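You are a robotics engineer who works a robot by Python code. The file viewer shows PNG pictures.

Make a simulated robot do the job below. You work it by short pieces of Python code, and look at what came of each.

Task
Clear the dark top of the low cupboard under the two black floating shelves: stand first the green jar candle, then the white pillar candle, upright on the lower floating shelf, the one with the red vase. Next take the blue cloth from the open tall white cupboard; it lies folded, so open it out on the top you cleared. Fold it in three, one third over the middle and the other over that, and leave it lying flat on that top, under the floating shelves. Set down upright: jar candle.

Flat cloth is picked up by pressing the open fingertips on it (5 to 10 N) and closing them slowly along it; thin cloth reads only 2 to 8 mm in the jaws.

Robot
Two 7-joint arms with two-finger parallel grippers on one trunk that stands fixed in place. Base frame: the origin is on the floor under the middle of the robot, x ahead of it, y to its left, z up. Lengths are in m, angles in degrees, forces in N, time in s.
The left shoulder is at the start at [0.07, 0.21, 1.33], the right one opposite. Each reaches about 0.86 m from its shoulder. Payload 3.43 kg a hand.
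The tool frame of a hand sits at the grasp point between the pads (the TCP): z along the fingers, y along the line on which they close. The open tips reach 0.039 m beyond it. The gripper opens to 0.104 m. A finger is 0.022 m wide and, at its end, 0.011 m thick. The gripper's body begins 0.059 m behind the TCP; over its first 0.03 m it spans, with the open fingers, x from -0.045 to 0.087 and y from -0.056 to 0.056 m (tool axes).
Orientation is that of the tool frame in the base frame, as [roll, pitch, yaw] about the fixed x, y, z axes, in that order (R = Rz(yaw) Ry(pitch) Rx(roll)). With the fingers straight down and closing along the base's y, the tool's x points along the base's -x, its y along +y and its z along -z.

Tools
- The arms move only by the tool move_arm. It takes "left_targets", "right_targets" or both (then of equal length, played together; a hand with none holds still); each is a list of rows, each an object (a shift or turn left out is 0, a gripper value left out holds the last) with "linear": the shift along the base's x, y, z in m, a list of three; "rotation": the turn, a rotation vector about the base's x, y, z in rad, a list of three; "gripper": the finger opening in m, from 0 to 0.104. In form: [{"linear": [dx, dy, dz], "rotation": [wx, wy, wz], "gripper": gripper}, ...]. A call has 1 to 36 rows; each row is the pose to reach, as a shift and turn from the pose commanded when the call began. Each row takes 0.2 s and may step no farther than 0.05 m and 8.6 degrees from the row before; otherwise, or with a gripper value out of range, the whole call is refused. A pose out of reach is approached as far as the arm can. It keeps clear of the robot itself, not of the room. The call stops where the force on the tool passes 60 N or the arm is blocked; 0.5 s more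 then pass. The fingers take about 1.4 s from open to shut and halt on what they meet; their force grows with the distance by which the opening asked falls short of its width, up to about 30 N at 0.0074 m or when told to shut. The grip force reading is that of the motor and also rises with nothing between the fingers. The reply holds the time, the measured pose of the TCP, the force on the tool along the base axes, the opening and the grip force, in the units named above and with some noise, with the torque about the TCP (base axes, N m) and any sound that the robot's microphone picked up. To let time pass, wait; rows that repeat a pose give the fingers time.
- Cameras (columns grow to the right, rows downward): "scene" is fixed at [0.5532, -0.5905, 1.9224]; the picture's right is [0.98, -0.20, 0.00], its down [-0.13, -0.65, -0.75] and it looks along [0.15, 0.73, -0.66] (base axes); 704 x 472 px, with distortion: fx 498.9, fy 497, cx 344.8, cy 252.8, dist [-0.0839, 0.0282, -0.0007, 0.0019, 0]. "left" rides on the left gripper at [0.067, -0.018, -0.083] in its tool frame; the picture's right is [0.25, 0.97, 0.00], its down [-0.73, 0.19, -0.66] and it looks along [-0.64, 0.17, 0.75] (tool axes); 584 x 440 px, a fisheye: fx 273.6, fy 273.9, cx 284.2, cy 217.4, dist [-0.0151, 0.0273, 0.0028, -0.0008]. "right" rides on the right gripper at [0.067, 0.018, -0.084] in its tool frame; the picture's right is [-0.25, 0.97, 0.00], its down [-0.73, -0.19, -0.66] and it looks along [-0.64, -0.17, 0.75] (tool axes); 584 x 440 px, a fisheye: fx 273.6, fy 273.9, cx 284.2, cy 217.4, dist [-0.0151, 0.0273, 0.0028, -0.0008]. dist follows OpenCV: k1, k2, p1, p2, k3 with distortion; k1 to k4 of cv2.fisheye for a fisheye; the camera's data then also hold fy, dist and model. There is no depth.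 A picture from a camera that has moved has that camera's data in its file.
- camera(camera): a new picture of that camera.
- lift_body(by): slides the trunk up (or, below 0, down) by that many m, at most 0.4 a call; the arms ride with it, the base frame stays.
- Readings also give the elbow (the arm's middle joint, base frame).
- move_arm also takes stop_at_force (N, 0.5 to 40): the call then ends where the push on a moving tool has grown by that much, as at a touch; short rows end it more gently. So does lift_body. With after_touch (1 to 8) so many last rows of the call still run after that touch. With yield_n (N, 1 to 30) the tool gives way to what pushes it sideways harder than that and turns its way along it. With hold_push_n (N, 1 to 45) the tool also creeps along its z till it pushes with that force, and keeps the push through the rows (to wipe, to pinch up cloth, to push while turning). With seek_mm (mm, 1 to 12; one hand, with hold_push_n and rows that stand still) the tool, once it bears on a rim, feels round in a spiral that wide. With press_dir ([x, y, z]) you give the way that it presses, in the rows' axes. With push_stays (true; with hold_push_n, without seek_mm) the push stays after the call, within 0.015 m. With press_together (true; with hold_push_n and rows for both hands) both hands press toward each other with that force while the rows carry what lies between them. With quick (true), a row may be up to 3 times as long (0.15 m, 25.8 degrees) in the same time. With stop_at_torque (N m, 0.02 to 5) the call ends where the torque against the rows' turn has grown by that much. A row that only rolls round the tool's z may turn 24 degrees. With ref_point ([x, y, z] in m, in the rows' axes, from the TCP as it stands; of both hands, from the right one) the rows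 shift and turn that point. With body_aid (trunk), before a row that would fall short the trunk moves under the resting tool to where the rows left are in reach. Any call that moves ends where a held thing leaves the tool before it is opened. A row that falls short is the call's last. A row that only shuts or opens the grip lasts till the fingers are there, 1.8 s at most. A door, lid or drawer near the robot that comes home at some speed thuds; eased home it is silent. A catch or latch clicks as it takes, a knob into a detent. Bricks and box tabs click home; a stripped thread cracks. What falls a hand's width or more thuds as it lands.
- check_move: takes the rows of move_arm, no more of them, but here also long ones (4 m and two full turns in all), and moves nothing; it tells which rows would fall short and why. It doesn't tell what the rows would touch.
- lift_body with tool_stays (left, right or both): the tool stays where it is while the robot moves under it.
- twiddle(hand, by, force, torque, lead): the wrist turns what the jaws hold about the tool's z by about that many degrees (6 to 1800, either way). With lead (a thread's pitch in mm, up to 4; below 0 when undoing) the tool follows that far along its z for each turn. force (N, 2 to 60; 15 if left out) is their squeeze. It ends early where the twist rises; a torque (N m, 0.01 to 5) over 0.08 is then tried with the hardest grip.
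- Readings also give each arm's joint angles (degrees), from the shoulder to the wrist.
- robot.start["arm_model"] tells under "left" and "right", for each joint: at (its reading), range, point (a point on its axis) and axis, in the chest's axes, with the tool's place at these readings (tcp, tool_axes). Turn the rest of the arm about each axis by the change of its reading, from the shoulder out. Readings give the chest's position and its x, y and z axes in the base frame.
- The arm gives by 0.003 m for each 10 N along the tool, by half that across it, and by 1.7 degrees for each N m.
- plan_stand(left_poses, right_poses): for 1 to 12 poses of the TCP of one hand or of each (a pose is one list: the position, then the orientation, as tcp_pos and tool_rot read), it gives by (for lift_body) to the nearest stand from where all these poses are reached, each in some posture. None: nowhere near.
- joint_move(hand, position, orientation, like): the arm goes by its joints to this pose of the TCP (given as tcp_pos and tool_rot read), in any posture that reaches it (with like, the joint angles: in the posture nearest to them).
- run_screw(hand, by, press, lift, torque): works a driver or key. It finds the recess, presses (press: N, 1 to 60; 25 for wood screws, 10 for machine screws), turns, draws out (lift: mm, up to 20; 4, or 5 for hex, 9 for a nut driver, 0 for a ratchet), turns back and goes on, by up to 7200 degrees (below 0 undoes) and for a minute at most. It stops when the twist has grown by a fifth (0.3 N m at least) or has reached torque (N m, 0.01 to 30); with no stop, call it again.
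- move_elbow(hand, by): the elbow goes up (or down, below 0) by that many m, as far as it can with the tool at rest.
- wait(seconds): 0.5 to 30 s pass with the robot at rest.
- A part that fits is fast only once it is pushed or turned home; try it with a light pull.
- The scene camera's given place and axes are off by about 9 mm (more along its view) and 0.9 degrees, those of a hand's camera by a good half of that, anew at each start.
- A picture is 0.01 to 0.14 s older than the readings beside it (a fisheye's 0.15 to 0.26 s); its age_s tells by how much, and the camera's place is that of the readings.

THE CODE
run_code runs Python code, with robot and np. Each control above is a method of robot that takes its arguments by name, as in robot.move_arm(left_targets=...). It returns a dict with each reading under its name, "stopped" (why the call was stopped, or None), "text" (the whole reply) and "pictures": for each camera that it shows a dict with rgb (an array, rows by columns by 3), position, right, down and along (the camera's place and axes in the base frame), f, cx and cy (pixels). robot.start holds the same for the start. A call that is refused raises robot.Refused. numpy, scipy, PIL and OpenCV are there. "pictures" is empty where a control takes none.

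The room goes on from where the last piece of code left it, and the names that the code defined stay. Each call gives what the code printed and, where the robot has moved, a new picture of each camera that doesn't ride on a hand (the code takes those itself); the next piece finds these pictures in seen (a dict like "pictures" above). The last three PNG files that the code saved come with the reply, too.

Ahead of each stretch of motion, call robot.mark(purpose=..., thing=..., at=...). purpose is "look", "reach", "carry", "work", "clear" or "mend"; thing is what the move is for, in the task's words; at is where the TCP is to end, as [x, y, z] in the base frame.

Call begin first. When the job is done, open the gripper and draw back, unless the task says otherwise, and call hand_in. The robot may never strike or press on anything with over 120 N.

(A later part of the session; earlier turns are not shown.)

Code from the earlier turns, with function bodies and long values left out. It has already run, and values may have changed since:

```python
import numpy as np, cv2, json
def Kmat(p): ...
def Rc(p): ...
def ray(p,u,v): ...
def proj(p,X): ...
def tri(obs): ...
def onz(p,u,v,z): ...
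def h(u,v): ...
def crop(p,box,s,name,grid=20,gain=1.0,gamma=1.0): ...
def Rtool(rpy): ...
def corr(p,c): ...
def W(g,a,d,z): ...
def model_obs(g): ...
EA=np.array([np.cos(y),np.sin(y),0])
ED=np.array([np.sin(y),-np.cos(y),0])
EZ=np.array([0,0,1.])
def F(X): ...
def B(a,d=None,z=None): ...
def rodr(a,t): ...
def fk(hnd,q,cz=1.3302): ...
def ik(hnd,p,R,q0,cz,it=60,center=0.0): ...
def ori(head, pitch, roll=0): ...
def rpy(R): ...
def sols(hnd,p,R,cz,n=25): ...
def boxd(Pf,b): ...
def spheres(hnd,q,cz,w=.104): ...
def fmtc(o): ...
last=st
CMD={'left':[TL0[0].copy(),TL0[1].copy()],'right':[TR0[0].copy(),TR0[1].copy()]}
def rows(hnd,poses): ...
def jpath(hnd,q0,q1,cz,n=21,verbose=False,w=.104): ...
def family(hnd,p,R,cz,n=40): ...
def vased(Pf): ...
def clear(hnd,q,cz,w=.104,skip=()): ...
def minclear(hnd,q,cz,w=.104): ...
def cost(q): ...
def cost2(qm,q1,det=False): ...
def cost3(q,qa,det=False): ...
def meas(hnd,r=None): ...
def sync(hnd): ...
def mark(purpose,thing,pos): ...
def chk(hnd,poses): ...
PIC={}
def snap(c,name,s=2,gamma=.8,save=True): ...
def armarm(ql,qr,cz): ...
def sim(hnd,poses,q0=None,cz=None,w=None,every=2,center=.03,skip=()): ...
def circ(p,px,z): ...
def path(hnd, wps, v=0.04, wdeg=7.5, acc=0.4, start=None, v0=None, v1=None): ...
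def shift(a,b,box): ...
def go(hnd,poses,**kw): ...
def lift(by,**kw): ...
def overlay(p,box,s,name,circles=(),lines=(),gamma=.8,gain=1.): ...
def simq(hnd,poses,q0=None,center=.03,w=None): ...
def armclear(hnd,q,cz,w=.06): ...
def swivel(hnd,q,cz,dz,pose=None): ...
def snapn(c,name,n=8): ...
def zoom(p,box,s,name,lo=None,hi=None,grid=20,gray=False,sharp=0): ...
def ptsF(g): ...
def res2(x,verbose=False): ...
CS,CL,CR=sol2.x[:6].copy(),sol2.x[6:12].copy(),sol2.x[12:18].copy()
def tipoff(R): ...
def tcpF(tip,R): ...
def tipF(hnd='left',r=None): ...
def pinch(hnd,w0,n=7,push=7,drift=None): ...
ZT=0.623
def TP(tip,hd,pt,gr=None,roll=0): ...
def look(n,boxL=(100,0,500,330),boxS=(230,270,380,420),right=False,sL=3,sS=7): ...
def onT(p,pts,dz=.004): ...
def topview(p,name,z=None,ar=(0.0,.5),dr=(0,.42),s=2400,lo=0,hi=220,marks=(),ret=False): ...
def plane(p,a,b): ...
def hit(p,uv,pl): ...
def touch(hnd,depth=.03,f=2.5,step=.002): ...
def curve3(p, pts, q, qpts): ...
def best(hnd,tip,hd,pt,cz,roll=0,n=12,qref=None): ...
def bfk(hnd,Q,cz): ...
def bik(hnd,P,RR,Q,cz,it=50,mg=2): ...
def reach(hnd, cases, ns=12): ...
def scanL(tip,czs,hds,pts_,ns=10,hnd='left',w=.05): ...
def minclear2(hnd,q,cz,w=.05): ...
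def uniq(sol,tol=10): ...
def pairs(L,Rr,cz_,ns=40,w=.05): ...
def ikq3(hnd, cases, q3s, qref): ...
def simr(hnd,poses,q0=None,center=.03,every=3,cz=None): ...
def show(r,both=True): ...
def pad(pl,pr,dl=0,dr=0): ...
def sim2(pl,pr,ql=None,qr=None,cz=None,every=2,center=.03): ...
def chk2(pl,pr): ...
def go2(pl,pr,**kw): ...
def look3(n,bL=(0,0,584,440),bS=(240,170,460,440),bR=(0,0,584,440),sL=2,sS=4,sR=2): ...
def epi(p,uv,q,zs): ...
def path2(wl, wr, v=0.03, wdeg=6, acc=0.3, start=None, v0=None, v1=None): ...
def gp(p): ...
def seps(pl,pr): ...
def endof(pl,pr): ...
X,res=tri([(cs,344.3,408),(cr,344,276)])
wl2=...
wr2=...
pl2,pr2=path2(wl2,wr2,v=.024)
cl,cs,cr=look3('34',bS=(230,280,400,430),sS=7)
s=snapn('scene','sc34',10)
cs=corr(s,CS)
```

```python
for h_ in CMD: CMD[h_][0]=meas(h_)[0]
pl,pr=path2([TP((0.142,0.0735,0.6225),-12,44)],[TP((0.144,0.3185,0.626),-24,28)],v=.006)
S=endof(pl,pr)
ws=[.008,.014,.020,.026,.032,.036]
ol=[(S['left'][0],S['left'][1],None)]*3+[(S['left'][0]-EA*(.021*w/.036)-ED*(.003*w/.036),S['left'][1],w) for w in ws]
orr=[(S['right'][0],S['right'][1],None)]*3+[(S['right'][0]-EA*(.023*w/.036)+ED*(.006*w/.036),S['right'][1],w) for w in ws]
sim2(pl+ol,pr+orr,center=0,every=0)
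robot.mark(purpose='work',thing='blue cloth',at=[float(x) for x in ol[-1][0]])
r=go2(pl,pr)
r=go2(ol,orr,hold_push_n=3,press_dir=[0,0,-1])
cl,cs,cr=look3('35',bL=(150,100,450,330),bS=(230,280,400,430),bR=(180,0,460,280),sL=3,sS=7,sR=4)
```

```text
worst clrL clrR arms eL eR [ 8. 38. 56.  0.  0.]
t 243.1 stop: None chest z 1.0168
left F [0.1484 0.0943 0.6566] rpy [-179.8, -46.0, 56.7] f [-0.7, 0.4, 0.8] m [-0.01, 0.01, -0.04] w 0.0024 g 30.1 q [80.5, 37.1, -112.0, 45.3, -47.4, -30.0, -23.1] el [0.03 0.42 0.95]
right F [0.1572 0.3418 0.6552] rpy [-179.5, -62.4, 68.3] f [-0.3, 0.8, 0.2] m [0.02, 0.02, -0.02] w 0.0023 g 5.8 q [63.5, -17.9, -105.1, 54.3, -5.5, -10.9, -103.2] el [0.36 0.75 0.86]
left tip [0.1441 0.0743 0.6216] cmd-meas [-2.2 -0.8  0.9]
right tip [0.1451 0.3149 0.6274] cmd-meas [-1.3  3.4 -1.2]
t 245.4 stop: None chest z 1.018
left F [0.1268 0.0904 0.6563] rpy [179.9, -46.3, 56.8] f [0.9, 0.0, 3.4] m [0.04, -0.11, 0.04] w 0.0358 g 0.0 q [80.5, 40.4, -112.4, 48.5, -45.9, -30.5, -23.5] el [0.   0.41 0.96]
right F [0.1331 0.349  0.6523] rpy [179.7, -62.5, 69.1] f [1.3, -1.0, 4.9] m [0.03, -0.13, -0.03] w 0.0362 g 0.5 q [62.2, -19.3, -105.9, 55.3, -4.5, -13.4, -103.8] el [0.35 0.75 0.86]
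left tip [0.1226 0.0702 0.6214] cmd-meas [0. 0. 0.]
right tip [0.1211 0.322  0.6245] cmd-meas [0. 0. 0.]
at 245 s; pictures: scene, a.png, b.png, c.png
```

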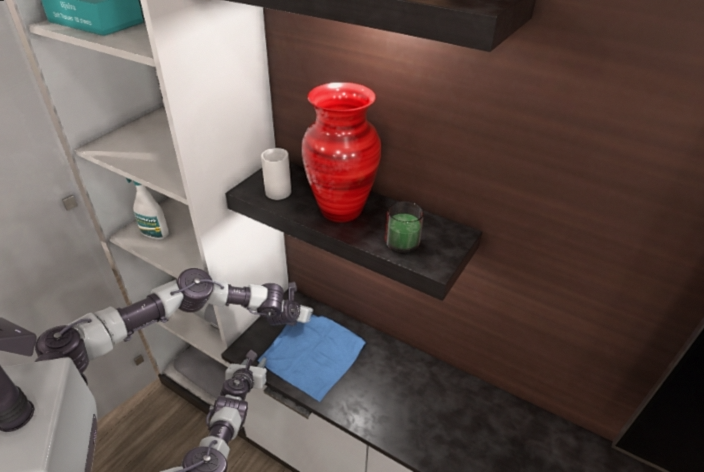

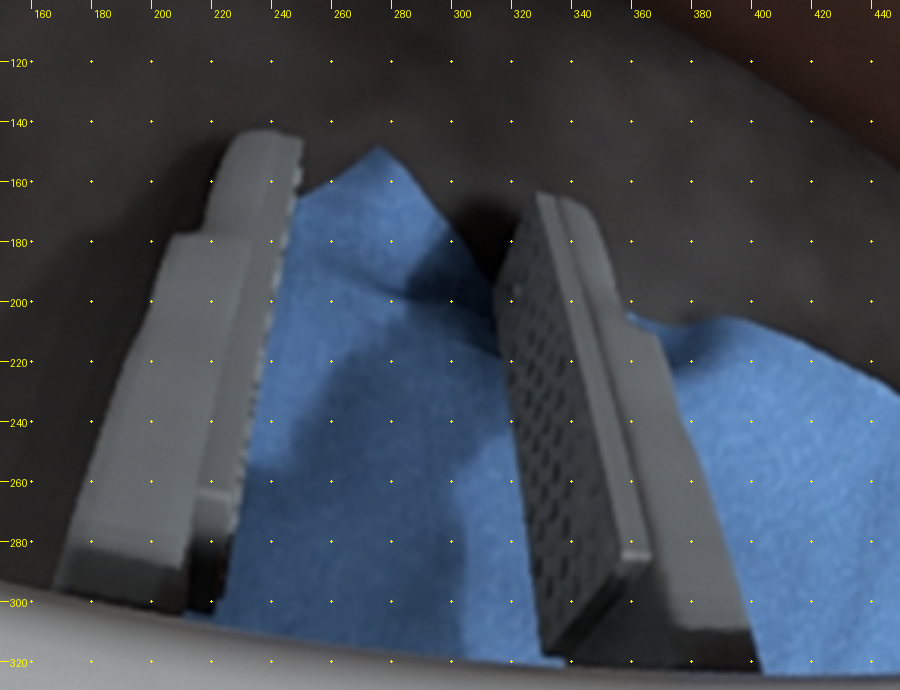

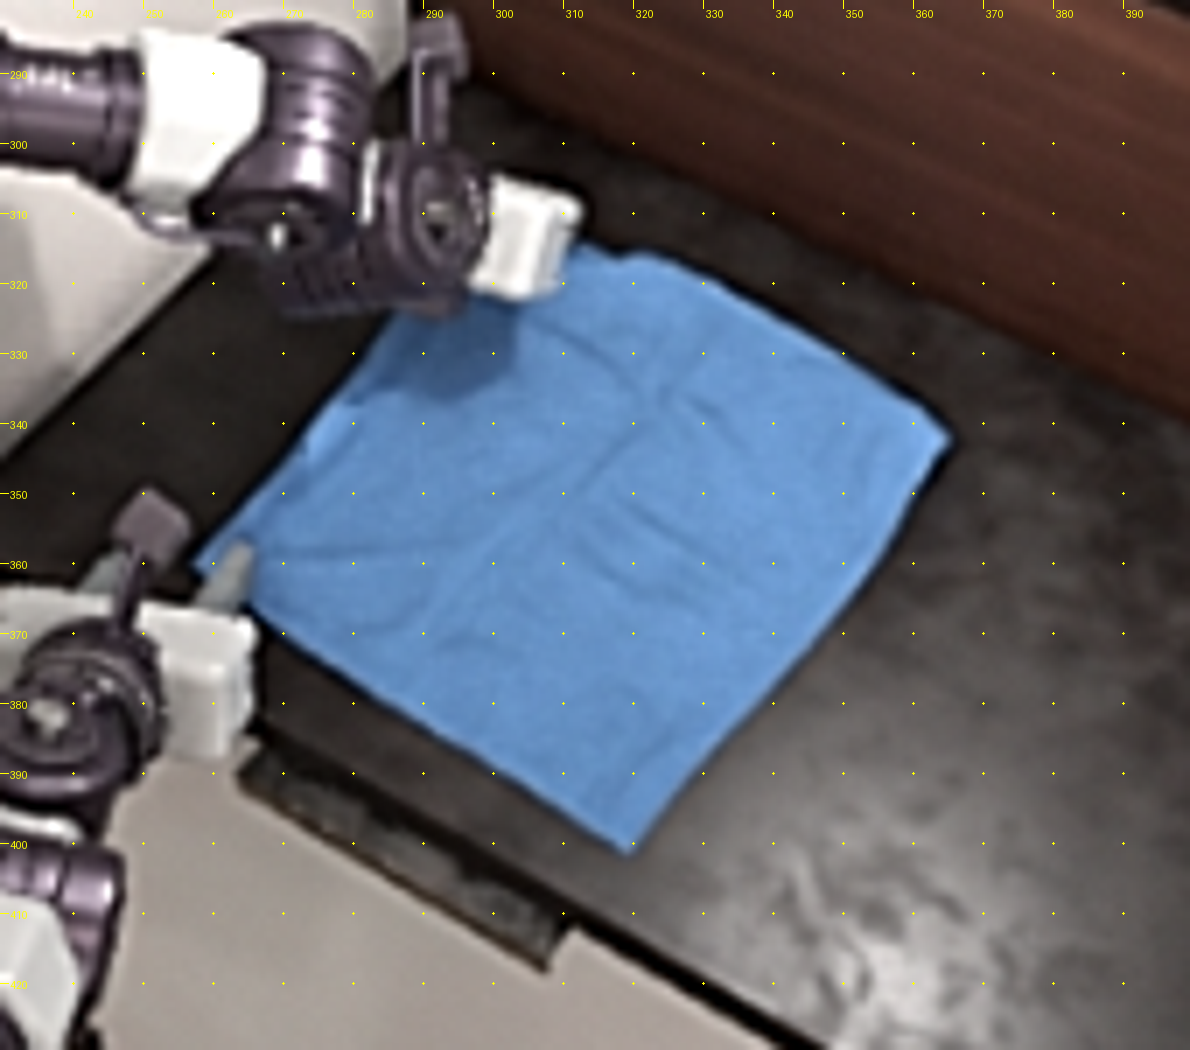

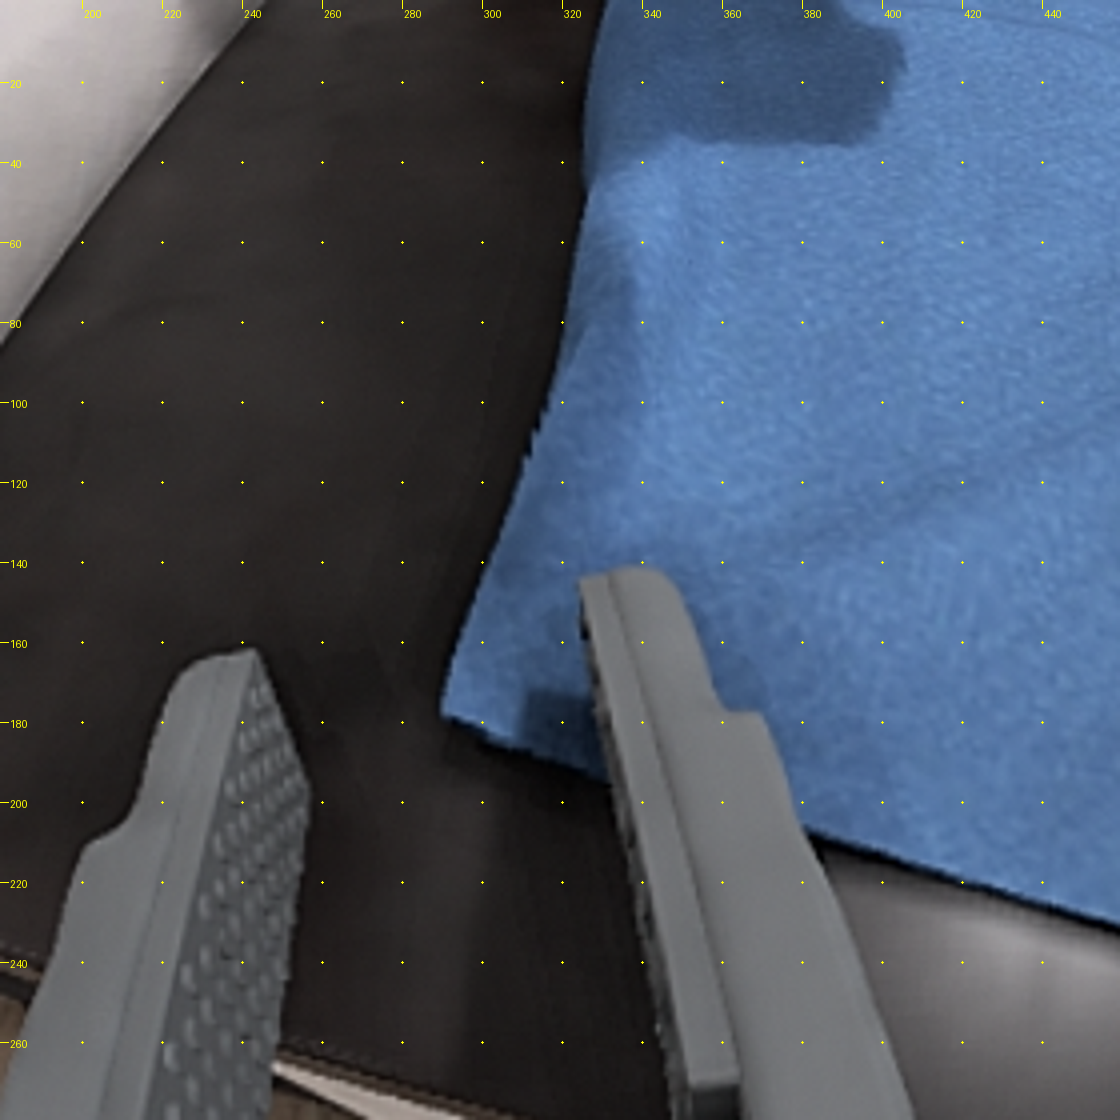

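```python
qL=np.array(last['left_joint angles']); qR=np.array(last['right_joint angles']); cz0=last['chest position'][2]
def fullsim(cz_,LR,RR_,verbose=0):
    S={h_:[CMD[h_][0]+EZ*.03,CMD[h_][1]] for h_ in CMD}
    ql,_=ik('left',*S['left'],qL,cz_); qr,_=ik('right',*S['right'],qR,cz_)
    segs=[([TP((0.24,0.08,0.70),5,40),TP((0.36,0.075,0.66),*LR),TP((0.36,0.073,0.618),*LR)],[TP((0.25,0.32,0.68),-16,32),TP((0.36,0.312,0.66),*RR_),TP((0.36,0.308,0.622),*RR_)]),
          ([TP((0.295,0.073,0.668),LR[0]-7,LR[1]),TP((0.24,0.073,0.628),LR[0]-12,LR[1])],[TP((0.295,0.308,0.67),*RR_),TP((0.24,0.308,0.63),*RR_)]),
          ([TP((0.18,0.073,0.665),-3,42),TP((0.128,0.07,0.62),-14,44)],[TP((0.19,0.308,0.665),-18,30),TP((0.138,0.305,0.624),-24,28)])]
    for wl,wr in segs:
        pl,pr=path2(wl,wr,v=.025,start=S); ql,qr=sim2(pl,pr,ql,qr,cz_,every=verbose,center=0); S=endof(pl,pr); print('    ',ql.round(0),qr.round(0))
for cz_,LR in ((cz0,(22,30)),(.98,(18,34)),(.96,(15,38)),(.94,(15,40))):
    print(cz_,LR); fullsim(cz_,LR,(-10,34))
```

```text
1.018 (22, 30)
worst clrL clrR arms eL eR [ 1. 45. 43.  2.  0.]
     [ 66.  15. -88.  11.  -8. -15. -80.] [  69.   -9. -100.   43.  -14.   -3.  -99.]
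worst clrL clrR arms eL eR [ 18.  51. -21.  43.   0.]
     [  67.   13. -145.    4.  -24.   -5.  -19.] [  67.  -15. -101.   54.  -14.  -19.  -95.]
worst clrL clrR arms eL eR [ 26.  33. -22.  46.   0.]
     [  73.   19. -125.    4.  -46.   -3.  -25.] [  58.  -21.  -93.   46.  -11.   -9. -116.]
0.98 (18, 34)
worst clrL clrR arms eL eR [-4. 45. 37.  0.  0.]
     [  76.   16. -117.   18.  -23.  -14.  -49.] [ 72.  -6. -98.  51. -18.  -7. -97.]
worst clrL clrR arms eL eR [22. 51. 20.  0.  0.]
     [  84.   36. -117.   55.  -32.  -36.  -35.] [ 71. -13. -98.  60. -19. -22. -92.]
worst clrL clrR arms eL eR [ 4. 33. 22.  0.  0.]
     [  83.   40. -109.   47.  -52.  -31.  -24.] [  67.  -20. -103.   54.  -10.  -11. -101.]
0.96 (15, 38)
worst clrL clrR arms eL eR [-7. 45. 32.  0.  0.]
     [ 74.  14. -72.  10. -22. -26. -90.] [ 74.  -5. -96.  54. -20.  -8. -96.]
worst clrL clrR arms eL eR [47. 51.  1. 34.  0.]
     [  78.   13. -127.    4.  -41.   -3.  -36.] [ 73. -13. -97.  62. -21. -23. -91.]
worst clrL clrR arms eL eR [50. 33.  5. 44.  0.]
     [  80.   20. -123.    4.  -53.   -3.  -31.] [  69.  -19. -101.   58.  -12.  -13.  -99.]
0.94 (15, 40)
worst clrL clrR arms eL eR [-9. 45. 36.  0.  0.]
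     [ 77.  15. -70.   9. -26. -27. -91.] [ 76.  -4. -95.  56. -22. -10. -95.]
worst clrL clrR arms eL eR [51. 51. 12. 33.  0.]
     [  81.   14. -122.    4.  -45.   -3.  -42.] [ 75. -12. -95.  64. -24. -24. -89.]
worst clrL clrR arms eL eR [51. 33. 19. 45.  0.]
     [  82.   20. -122.    4.  -55.   -4.  -33.] [ 71. -18. -99.  60. -14. -15. -98.]
at 245 s; pictures: none, as the robot has not moved
```

```python
def sim_rf(cz_,LR,LE,RR_,verbose=0):
    S={h_:CMD[h_] for h_ in CMD}; dz=cz0-cz_
    pl,pr=path2([TP((0.13,0.075,0.65),-12,44),TP((0.23,0.10,0.67+dz*.8),4,38),TP((0.335,0.095,0.665+dz),*LR)],[TP((0.13,0.325,0.65),-24,28),TP((0.24,0.33,0.66+dz*.6),-17,31),TP((0.35,0.325,0.665+dz),*RR_)],v=.03,start=S)
    ql,qr=sim2(pl,pr,qL,qR,cz0,every=verbose,center=0); print('    ',ql.round(0),qr.round(0))
    S={h_:[p[0]-EZ*dz,p[1]] for h_,p in endof(pl,pr).items()}
    segs=[([TP((0.36,0.073,0.618),*LR)],[TP((0.36,0.308,0.622),*RR_)]),
          ([TP((0.295,0.073,0.668),(LR[0]+LE[0])/2,(LR[1]+LE[1])/2),TP((0.24,0.073,0.628),*LE)],[TP((0.295,0.308,0.67),*RR_),TP((0.24,0.308,0.63),*RR_)])]
    for wl,wr in segs:
        pl,pr=path2(wl,wr,v=.025,start=S); ql,qr=sim2(pl,pr,ql,qr,cz_,every=verbose,center=0); S=endof(pl,pr); print('    ',ql.round(0),qr.round(0))
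for cz_,LR,LE in ((.92,(22,33),(8,38)),(.90,(20,34),(8,38)),(.90,(14,32),(6,36)),(.87,(18,34),(6,38))):
    print(cz_,LR); sim_rf(cz_,LR,LE,(-10,34))
```

```text
0.92 (22, 33)
worst clrL clrR arms eL eR [-1. 46. 59.  0.  0.]
     [  94.   36. -117.   61.  -32.  -29.  -45.] [ 82.   0. -92.  69. -29. -15. -88.]
worst clrL clrR arms eL eR [24. 45. 62.  0.  0.]
     [  86.   26. -118.   41.  -25.  -21.  -48.] [ 78.  -3. -94.  58. -24. -10. -93.]
worst clrL clrR arms eL eR [13. 50. 35.  0.  0.]
     [  92.   39. -115.   59.  -41.  -31.  -37.] [ 78. -12. -95.  66. -26. -25. -86.]
0.9 (20, 34)
worst clrL clrR arms eL eR [-2. 46. 60.  0.  0.]
     [  96.   35. -115.   60.  -38.  -29.  -44.] [ 84.   0. -90.  70. -31. -15. -86.]
worst clrL clrR arms eL eR [28. 45. 55.  0.  0.]
     [  88.   26. -116.   41.  -30.  -21.  -48.] [ 80.  -3. -93.  60. -26. -11. -92.]
worst clrL clrR arms eL eR [11. 50. 35.  0.  0.]
     [  94.   40. -114.   60.  -44.  -31.  -37.] [ 80. -12. -93.  67. -29. -25. -84.]
0.9 (14, 32)
worst clrL clrR arms eL eR [-2. 46. 50.  0.  0.]
     [  95.   31. -114.   58.  -41.  -34.  -37.] [ 84.   0. -90.  70. -31. -15. -86.]
worst clrL clrR arms eL eR [26. 45. 32.  0.  0.]
     [  87.   22. -115.   37.  -33.  -26.  -43.] [ 80.  -3. -93.  60. -26. -11. -92.]
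worst clrL clrR arms eL eR [12. 50. 25.  0.  0.]
     [  93.   39. -114.   61.  -44.  -34.  -34.] [ 80. -12. -93.  67. -29. -25. -84.]
0.87 (18, 34)
worst clrL clrR arms eL eR [-2. 46. 60.  0.  0.]
     [  98.   34. -113.   60.  -43.  -30.  -42.] [ 87.   0. -88.  71. -35. -15. -84.]
worst clrL clrR arms eL eR [31. 45. 49.  0.  0.]
     [  91.   26. -114.   42.  -35.  -23.  -47.] [ 83.  -2. -91.  62. -29. -11. -90.]
worst clrL clrR arms eL eR [12. 50. 30.  0.  0.]
     [  96.   40. -112.   60.  -49.  -32.  -35.] [ 83. -11. -91.  69. -32. -25. -81.]
at 245 s; pictures: none, as the robot has not moved
```

```python
for h_ in CMD: CMD[h_][0]=meas(h_)[0]
dz=cz0-.91
pl,pr=path2([TP((0.128,0.073,0.648),-13,44),TP((0.235,0.085,0.725),-6,39),TP((0.345,0.09,0.672+dz),22,33)],[TP((0.127,0.325,0.65),-24,28),TP((0.24,0.33,0.72),-17,31),TP((0.355,0.325,0.672+dz),-10,34)],v=.032)
sim2(pl,pr,center=0,every=2)
robot.mark(purpose='reach',thing='blue cloth',at=[float(x) for x in pl[-1][0]-EZ*dz])
r=go2(pl,pr)
cl,cs,cr=look3('36',bS=(230,280,400,430),sS=7)
```

```text
0 L [0.124 0.071 0.63 ] [  81.   40. -112.   47.  -47.  -30.  -24.] e0 c8 R [0.122 0.323 0.633] [  63.  -19. -105.   56.   -6.  -14. -103.] e0 c47 arms 63
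2 L [0.145 0.076 0.671] [  86.   40. -111.   52.  -52.  -33.  -22.] e0 c9 R [0.145 0.327 0.67 ] [  68.  -15. -102.   65.  -11.  -19.  -99.] e0 c85 arms 60
4 L [0.197 0.082 0.704] [  88.   35. -111.   51.  -55.  -34.  -22.] e0 c25 R [0.199 0.329 0.7  ] [ 73.  -9. -98.  70. -16. -20. -95.] e0 c117 arms 49
6 L [0.248 0.086 0.733] [  91.   32. -111.   51.  -54.  -34.  -25.] e0 c40 R [0.254 0.33  0.728] [ 76.  -5. -95.  73. -21. -20. -92.] e0 c147 arms 37
8 L [0.295 0.088 0.757] [  94.   33. -114.   56.  -45.  -33.  -33.] e0 c33 R [0.301 0.329 0.754] [ 80.  -2. -93.  73. -26. -18. -89.] e0 c174 arms 46
10 L [0.331 0.09  0.774] [  95.   33. -116.   58.  -37.  -29.  -41.] e0 c29 R [0.339 0.326 0.773] [ 83.   0. -91.  71. -29. -16. -87.] e0 c195 arms 68
12 L [0.345 0.09  0.78 ] [  96.   33. -118.   58.  -34.  -27.  -44.] e0 c28 R [0.355 0.325 0.78 ] [ 84.   1. -91.  69. -31. -15. -87.] e0 c202 arms 76
worst clrL clrR arms eL eR [ 8. 47. 37.  0.  0.]
t 248.5 stop: None chest z 1.018
left F [0.3359 0.1155 0.8106] rpy [-179.8, -57.1, 22.8] f [-0.2, 0.5, 0.8] m [-0.01, -0.01, -0.05] w 0.0358 g 0.0 q [95.7, 34.7, -115.3, 60.5, -34.5, -29.1, -45.4] el [0.04 0.41 1.03]
right F [0.36   0.3493 0.8095] rpy [179.8, -56.3, 55.4] f [0.6, 0.1, 0.1] m [-0.02, -0.01, -0.02] w 0.0362 g 0.0 q [83.6, 1.2, -90.7, 70.8, -30.2, -15.4, -87.2] el [0.49 0.79 0.98]
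left tip [0.3458 0.0906 0.7802] cmd-meas [-0.9 -0.7 -0.1]
right tip [0.3553 0.3234 0.7787] cmd-meas [-0.4  1.5  1.4]
at 249 s; pictures: scene, a.png, b.png, c.png
```

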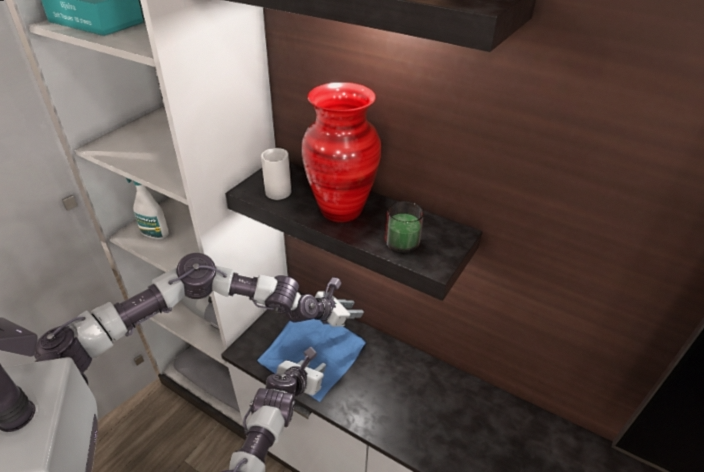

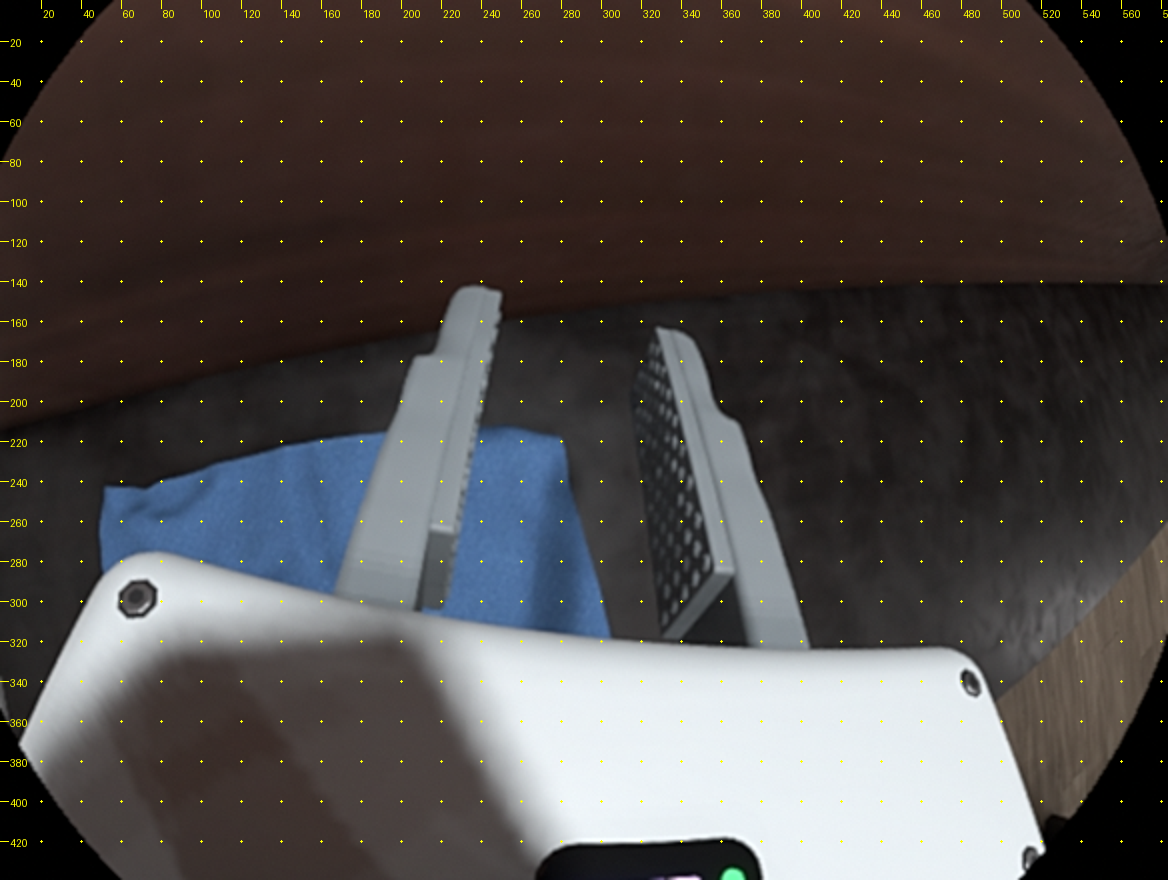

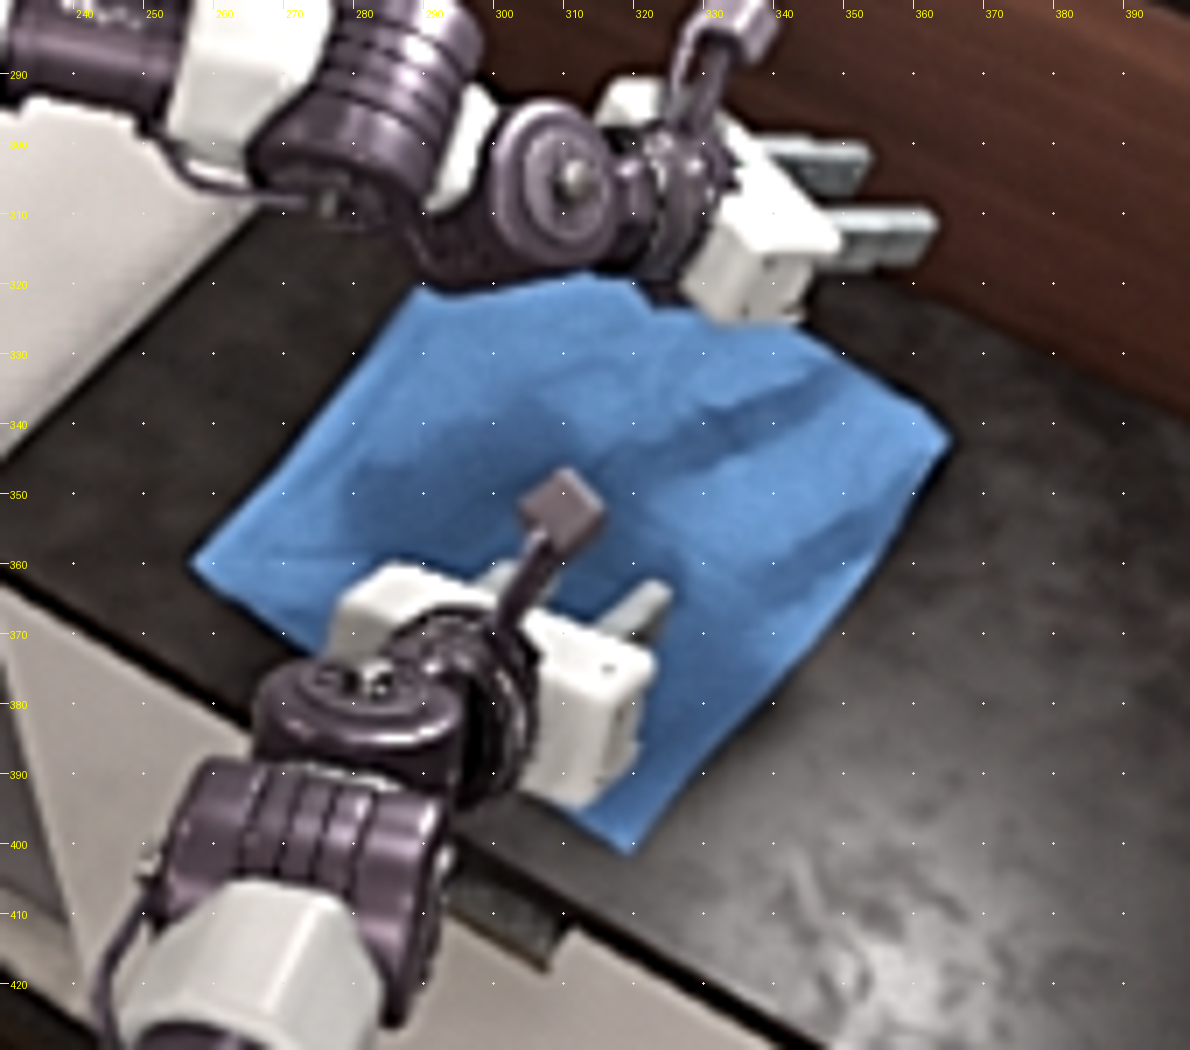

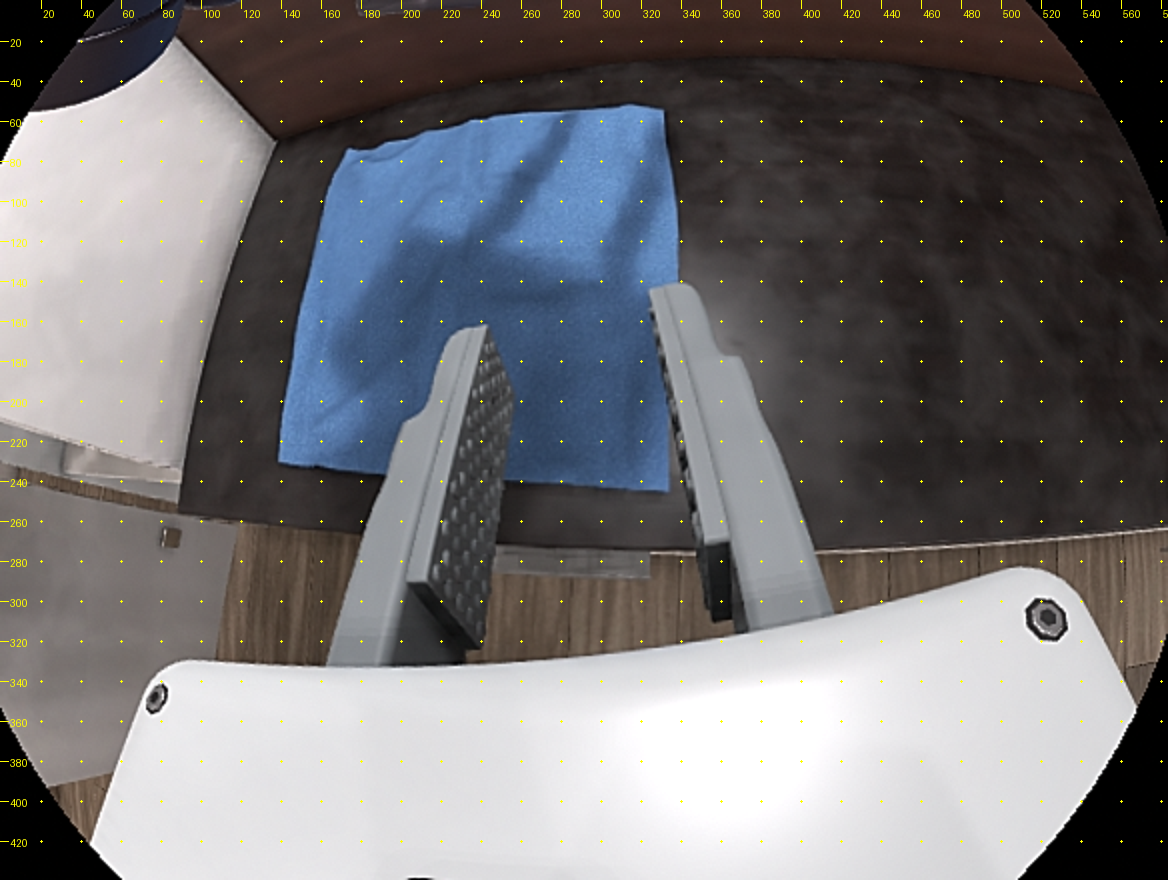

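```python
r=snapn('right','r36',8); cr=corr(r,CR)
topview(cr,'a.png',ar=(.08,.43),dr=(.02,.37),s=3300,lo=20,hi=200)
topview(cl,'b.png',ar=(.08,.43),dr=(.02,.2),s=3300,lo=20,hi=180)
print(onT(cr,[(139,230.5),(173,73),(162,95),(331,54),(315,51),(339,125),(333.5,245),(240,58)],.003))
print(onT(cl,[(52,242),(281,218),(256,212),(304,317),(50,270)],.003))
print(onT(cs,[(256.5,360),(319,402),(365.5,342),(361,337),(289,321)],.003))
```

```text
[[0.116 0.324]
 [0.108 0.044]
 [0.099 0.093]
 [0.378 0.063]
 [0.355 0.054]
 [0.382 0.193]
 [0.373 0.338]
 [0.236 0.046]]
[[0.108 0.055]
 [0.381 0.079]
 [0.355 0.067]
 [0.379 0.19 ]
 [0.102 0.087]]
[[0.117 0.321]
 [0.371 0.337]
 [0.369 0.067]
 [0.346 0.058]
 [0.103 0.133]]
at 249 s; pictures: a.png, b.png
```

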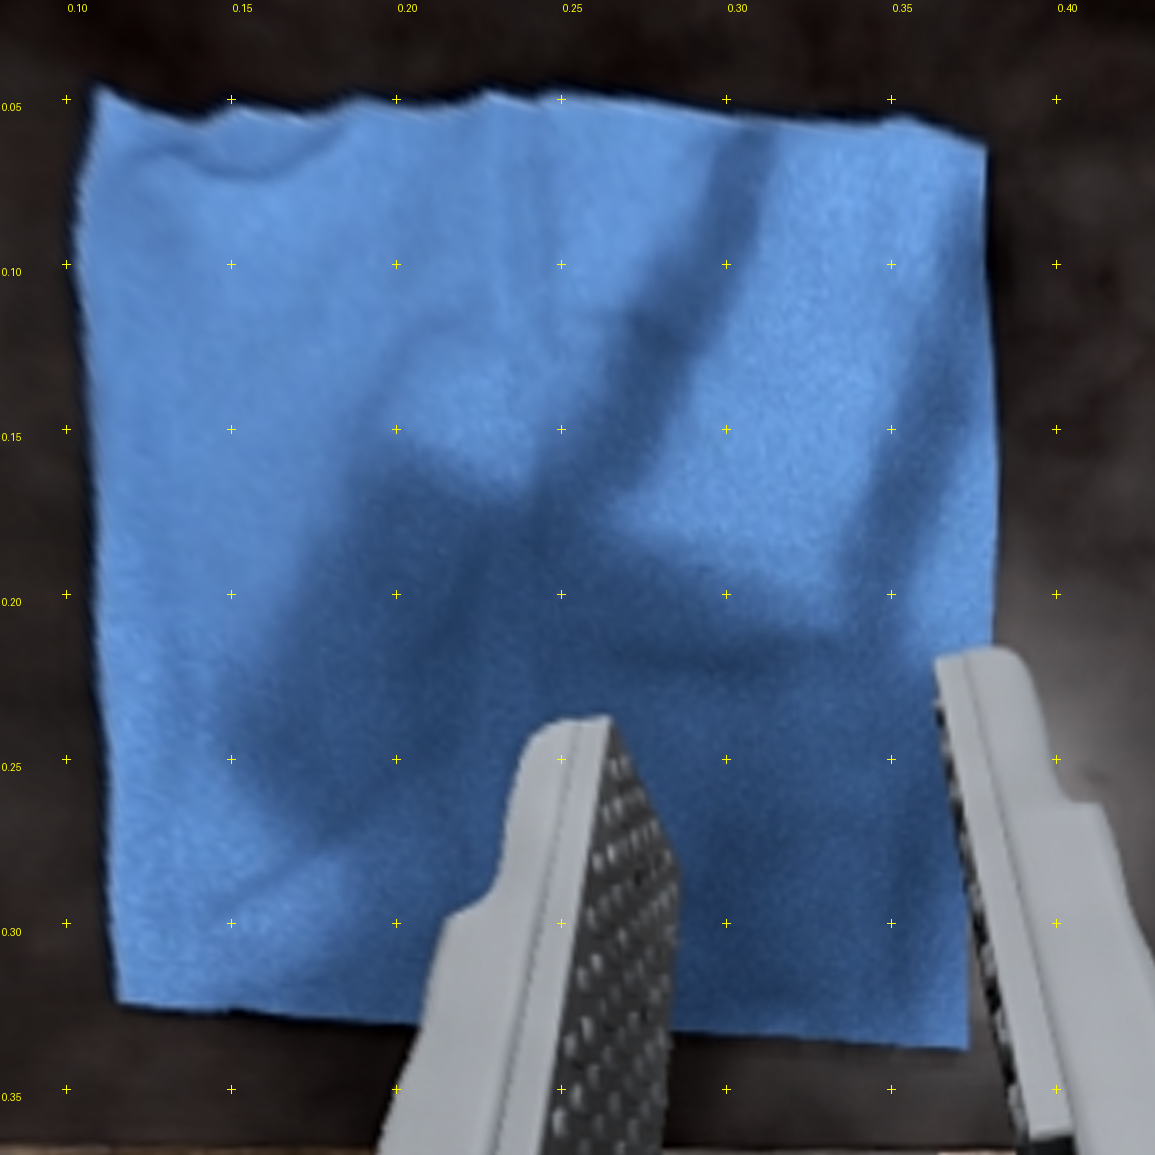

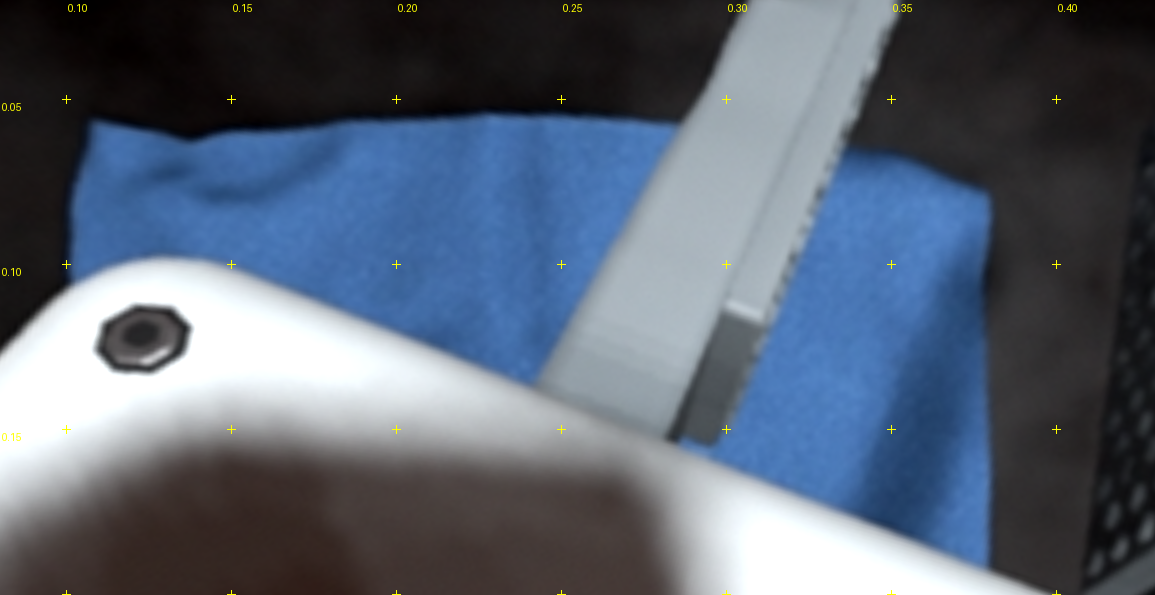

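```python
robot.mark(purpose='reach',thing='blue cloth',at=[float(x) for x in B(TP((0.363,0.0855,0.62),22,33)[0])])
r=lift(-0.108); print(tipF('left'),tipF('right'))
cl,cs,cr=look3('37',bL=(130,100,450,330),bS=(230,280,400,430),bR=(150,40,450,300),sL=3,sS=7,sR=3)
```

```text
t 250.5 stop: None chest z 0.9076
left F [0.334  0.1159 0.7042] rpy [-179.9, -57.2, 23.1] f [1.3, 1.3, 0.3] m [-0.05, 0.0, 0.02] w 0.0358 g 0.0 q [97.0, 34.4, -117.4, 60.7, -34.6, -28.3, -43.8] el [0.05 0.41 0.93]
right F [0.3596 0.3511 0.7011] rpy [179.6, -56.4, 55.5] f [1.0, 0.0, 0.3] m [-0.02, 0.02, 0.02] w 0.0362 g 0.1 q [84.1, 1.3, -90.7, 71.1, -30.5, -15.3, -86.7] el [0.48 0.79 0.87]
[0.3439 0.0909 0.6738] [0.355  0.3251 0.6704]
at 251 s; pictures: scene, a.png, b.png, c.png
```

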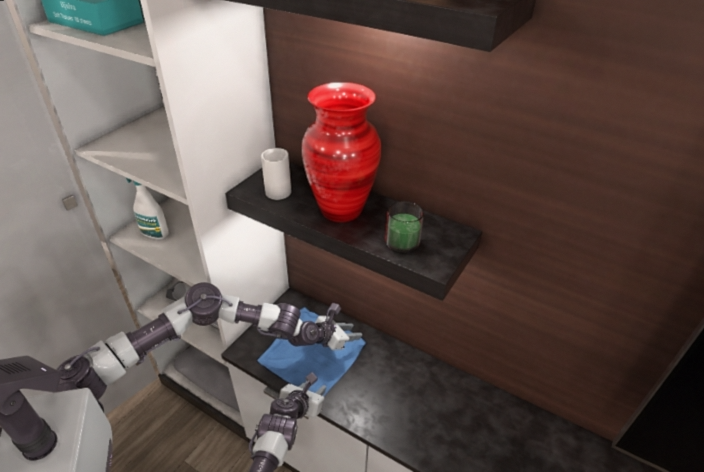

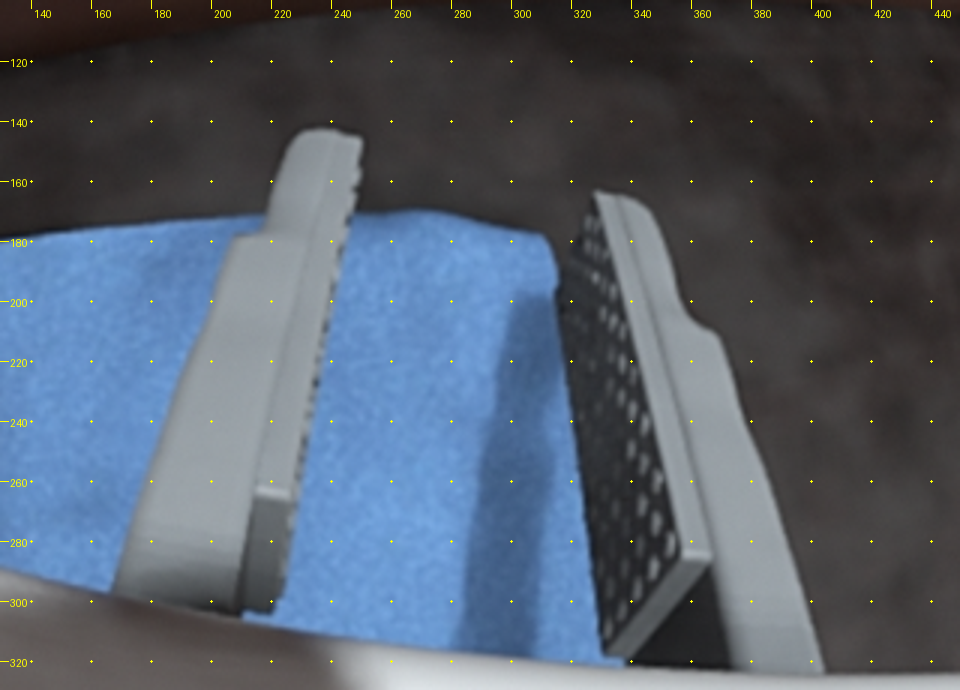

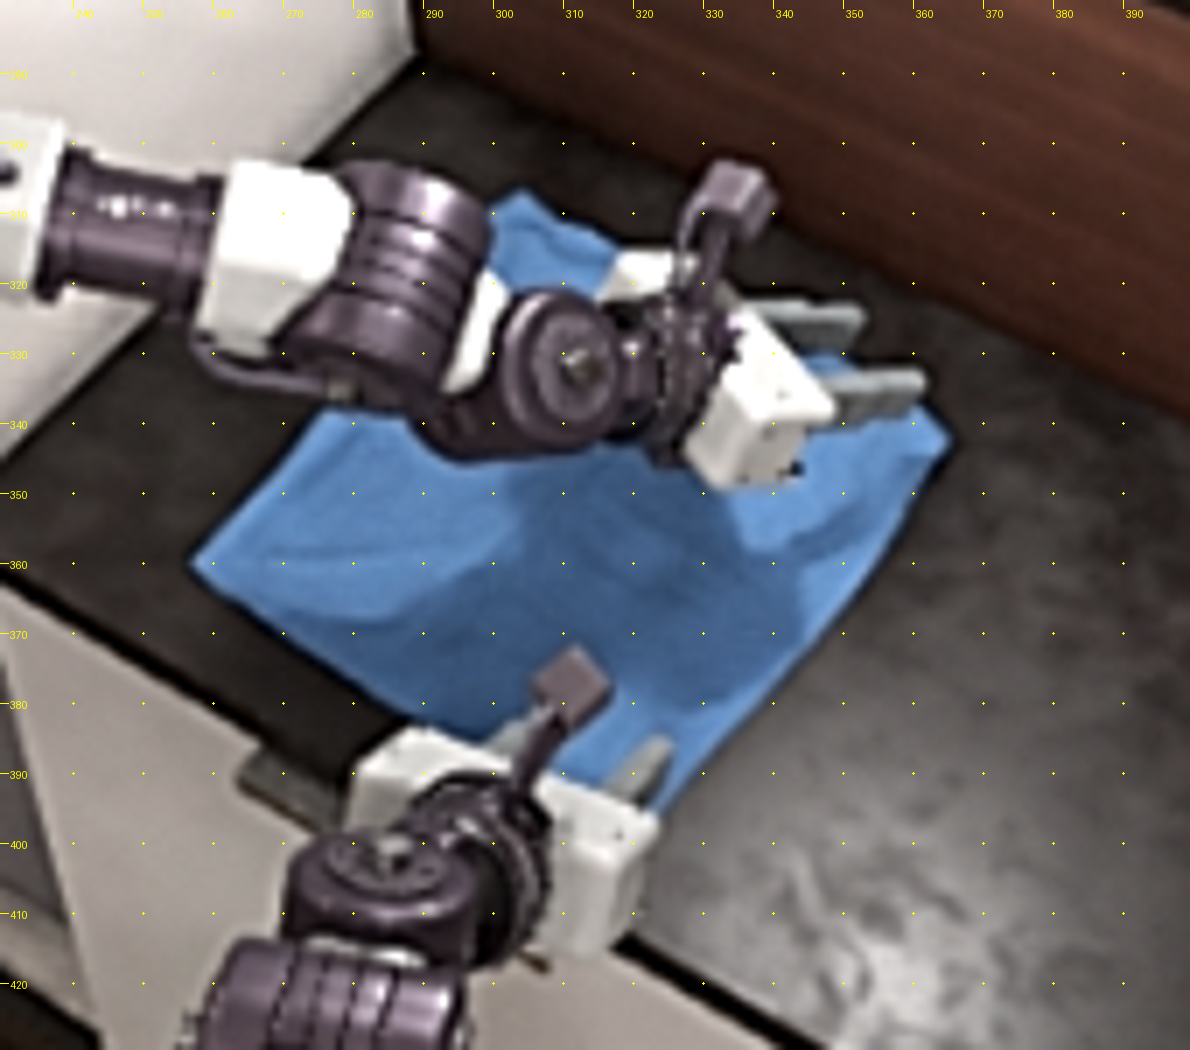

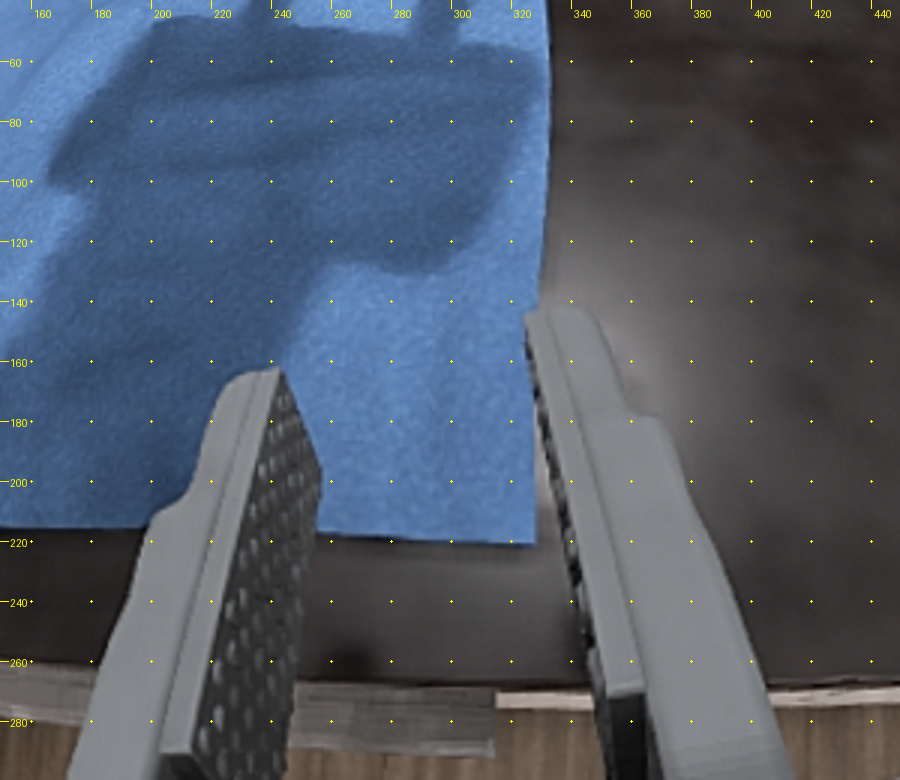

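```python
cr36=corr(PIC['r36'],CR); cl36=corr(PIC['c36'],CL)
X,res=tri([(cl,312,179),(cr36,331,54),(cs,365.5,342),(cl36,281,218)]); print('C2',F(X),res)
X,res=tri([(cl,272,169),(cr36,315,51),(cl36,256,212)]); print('kink',F(X),res)
X,res=tri([(cs,304,307),(cr36,173,73),(cl36,52,242)]); print('C1',F(X),res)
print(onT(cl,[(312,179),(315,192),(272,169),(245,171),(131,178)],.008))
print(onT(cr,[(328,220.5),(329,140),(333,70),(256,216),(150,215)],.003))
topview(cl,'a.png',z=ZT+.008,ar=(.28,.42),dr=(.04,.16),s=6000,lo=20,hi=200)
```

```text
C2 [0.3766 0.0814 0.643 ] [array([ 1.2, -0.6]), array([-1.4, -0.3]), array([-0.1,  0.5]), array([ 0.3, -0.8])]
kink [0.3535 0.0681 0.6369] [array([ 2.8, -0.1]), array([-1.7,  1. ]), array([ 0.4, -1.4])]
C1 [0.116  0.0585 0.6372] [array([0.7, 0. ]), array([-1.5,  0.9]), array([ 0.3, -0.2])]
[[0.381 0.077]
 [0.38  0.088]
 [0.353 0.065]
 [0.334 0.064]
 [0.252 0.053]]
[[0.373 0.339]
 [0.374 0.279]
 [0.381 0.207]
 [0.323 0.336]
 [0.228 0.333]]
at 251 s; pictures: a.png
```

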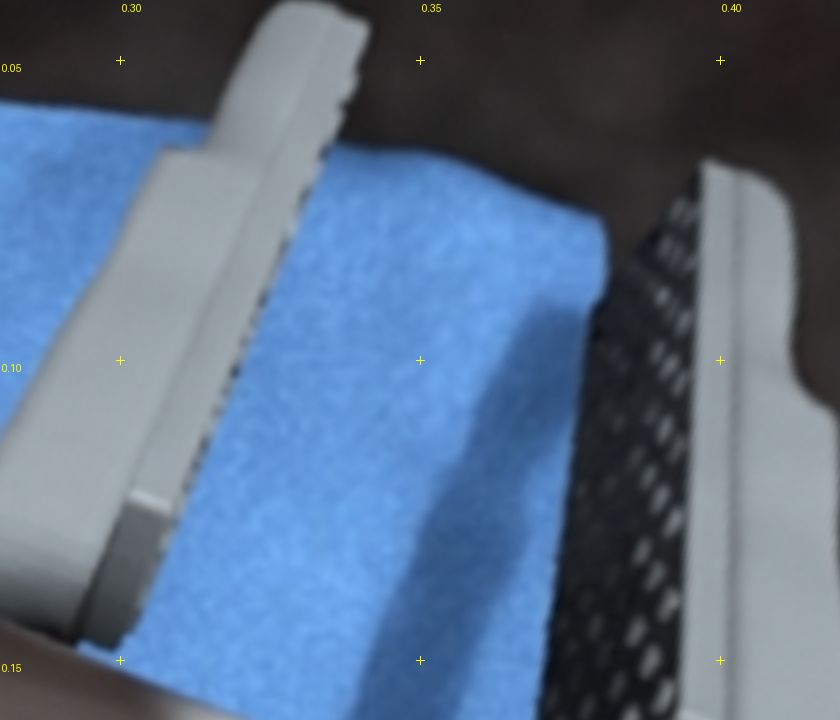

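```python
for h_ in CMD: CMD[h_][0]=meas(h_)[0]
pl,pr=path2([TP((0.358,0.088,0.645),22,33,.033),TP((0.360,0.0875,0.626),22,33,.033)],[TP((0.353,0.315,0.645),-7,34,.033),TP((0.3525,0.313,0.627),-7,34,.033)],v=.014)
pl=[(p,R,.0328) for p,R,g in pl]; pr=[(p,R,.033) for p,R,g in pr]
sim2(pl,pr,center=0,every=0)
robot.mark(purpose='reach',thing='blue cloth',at=[float(x) for x in pl[-1][0]])
r=go2(pl,pr)
def look2(n,bL=(170,100,420,300),bR=(170,90,420,290),s=4):
    c=snapn('left','c'+n,4); zoom(c,bL,s,'a.png',lo=0,hi=210,sharp=.7)
    r=snapn('right','r'+n,4); zoom(r,bR,s,'b.png',lo=0,hi=210,sharp=.7)
    return corr(c,CL),corr(r,CR)
cl,cr=look2('38')
```

```text
worst clrL clrR arms eL eR [29. 53. 56.  0.  0.]
t 252.4 stop: None chest z 0.9076
left F [0.3509 0.1118 0.6537] rpy [180.0, -57.1, 23.0] f [-0.2, -0.2, -0.1] m [0.02, 0.03, 0.01] w 0.0331 g 0.2 q [90.5, 29.7, -117.7, 51.9, -29.3, -26.5, -45.2] el [0.07 0.42 0.89]
right F [0.3554 0.3395 0.656 ] rpy [-179.8, -56.3, 51.9] f [0.2, 0.5, 0.0] m [0.02, -0.01, -0.02] w 0.0329 g 0.1 q [79.7, -1.8, -93.1, 66.0, -25.7, -17.6, -88.5] el [0.47 0.78 0.84]
left tip [0.3608 0.0869 0.6233] cmd-meas [-0.9  0.5  2.8]
right tip [0.3521 0.3134 0.6252] cmd-meas [ 0.3 -0.6  1.9]
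at 252 s; pictures: scene, a.png, b.png
```

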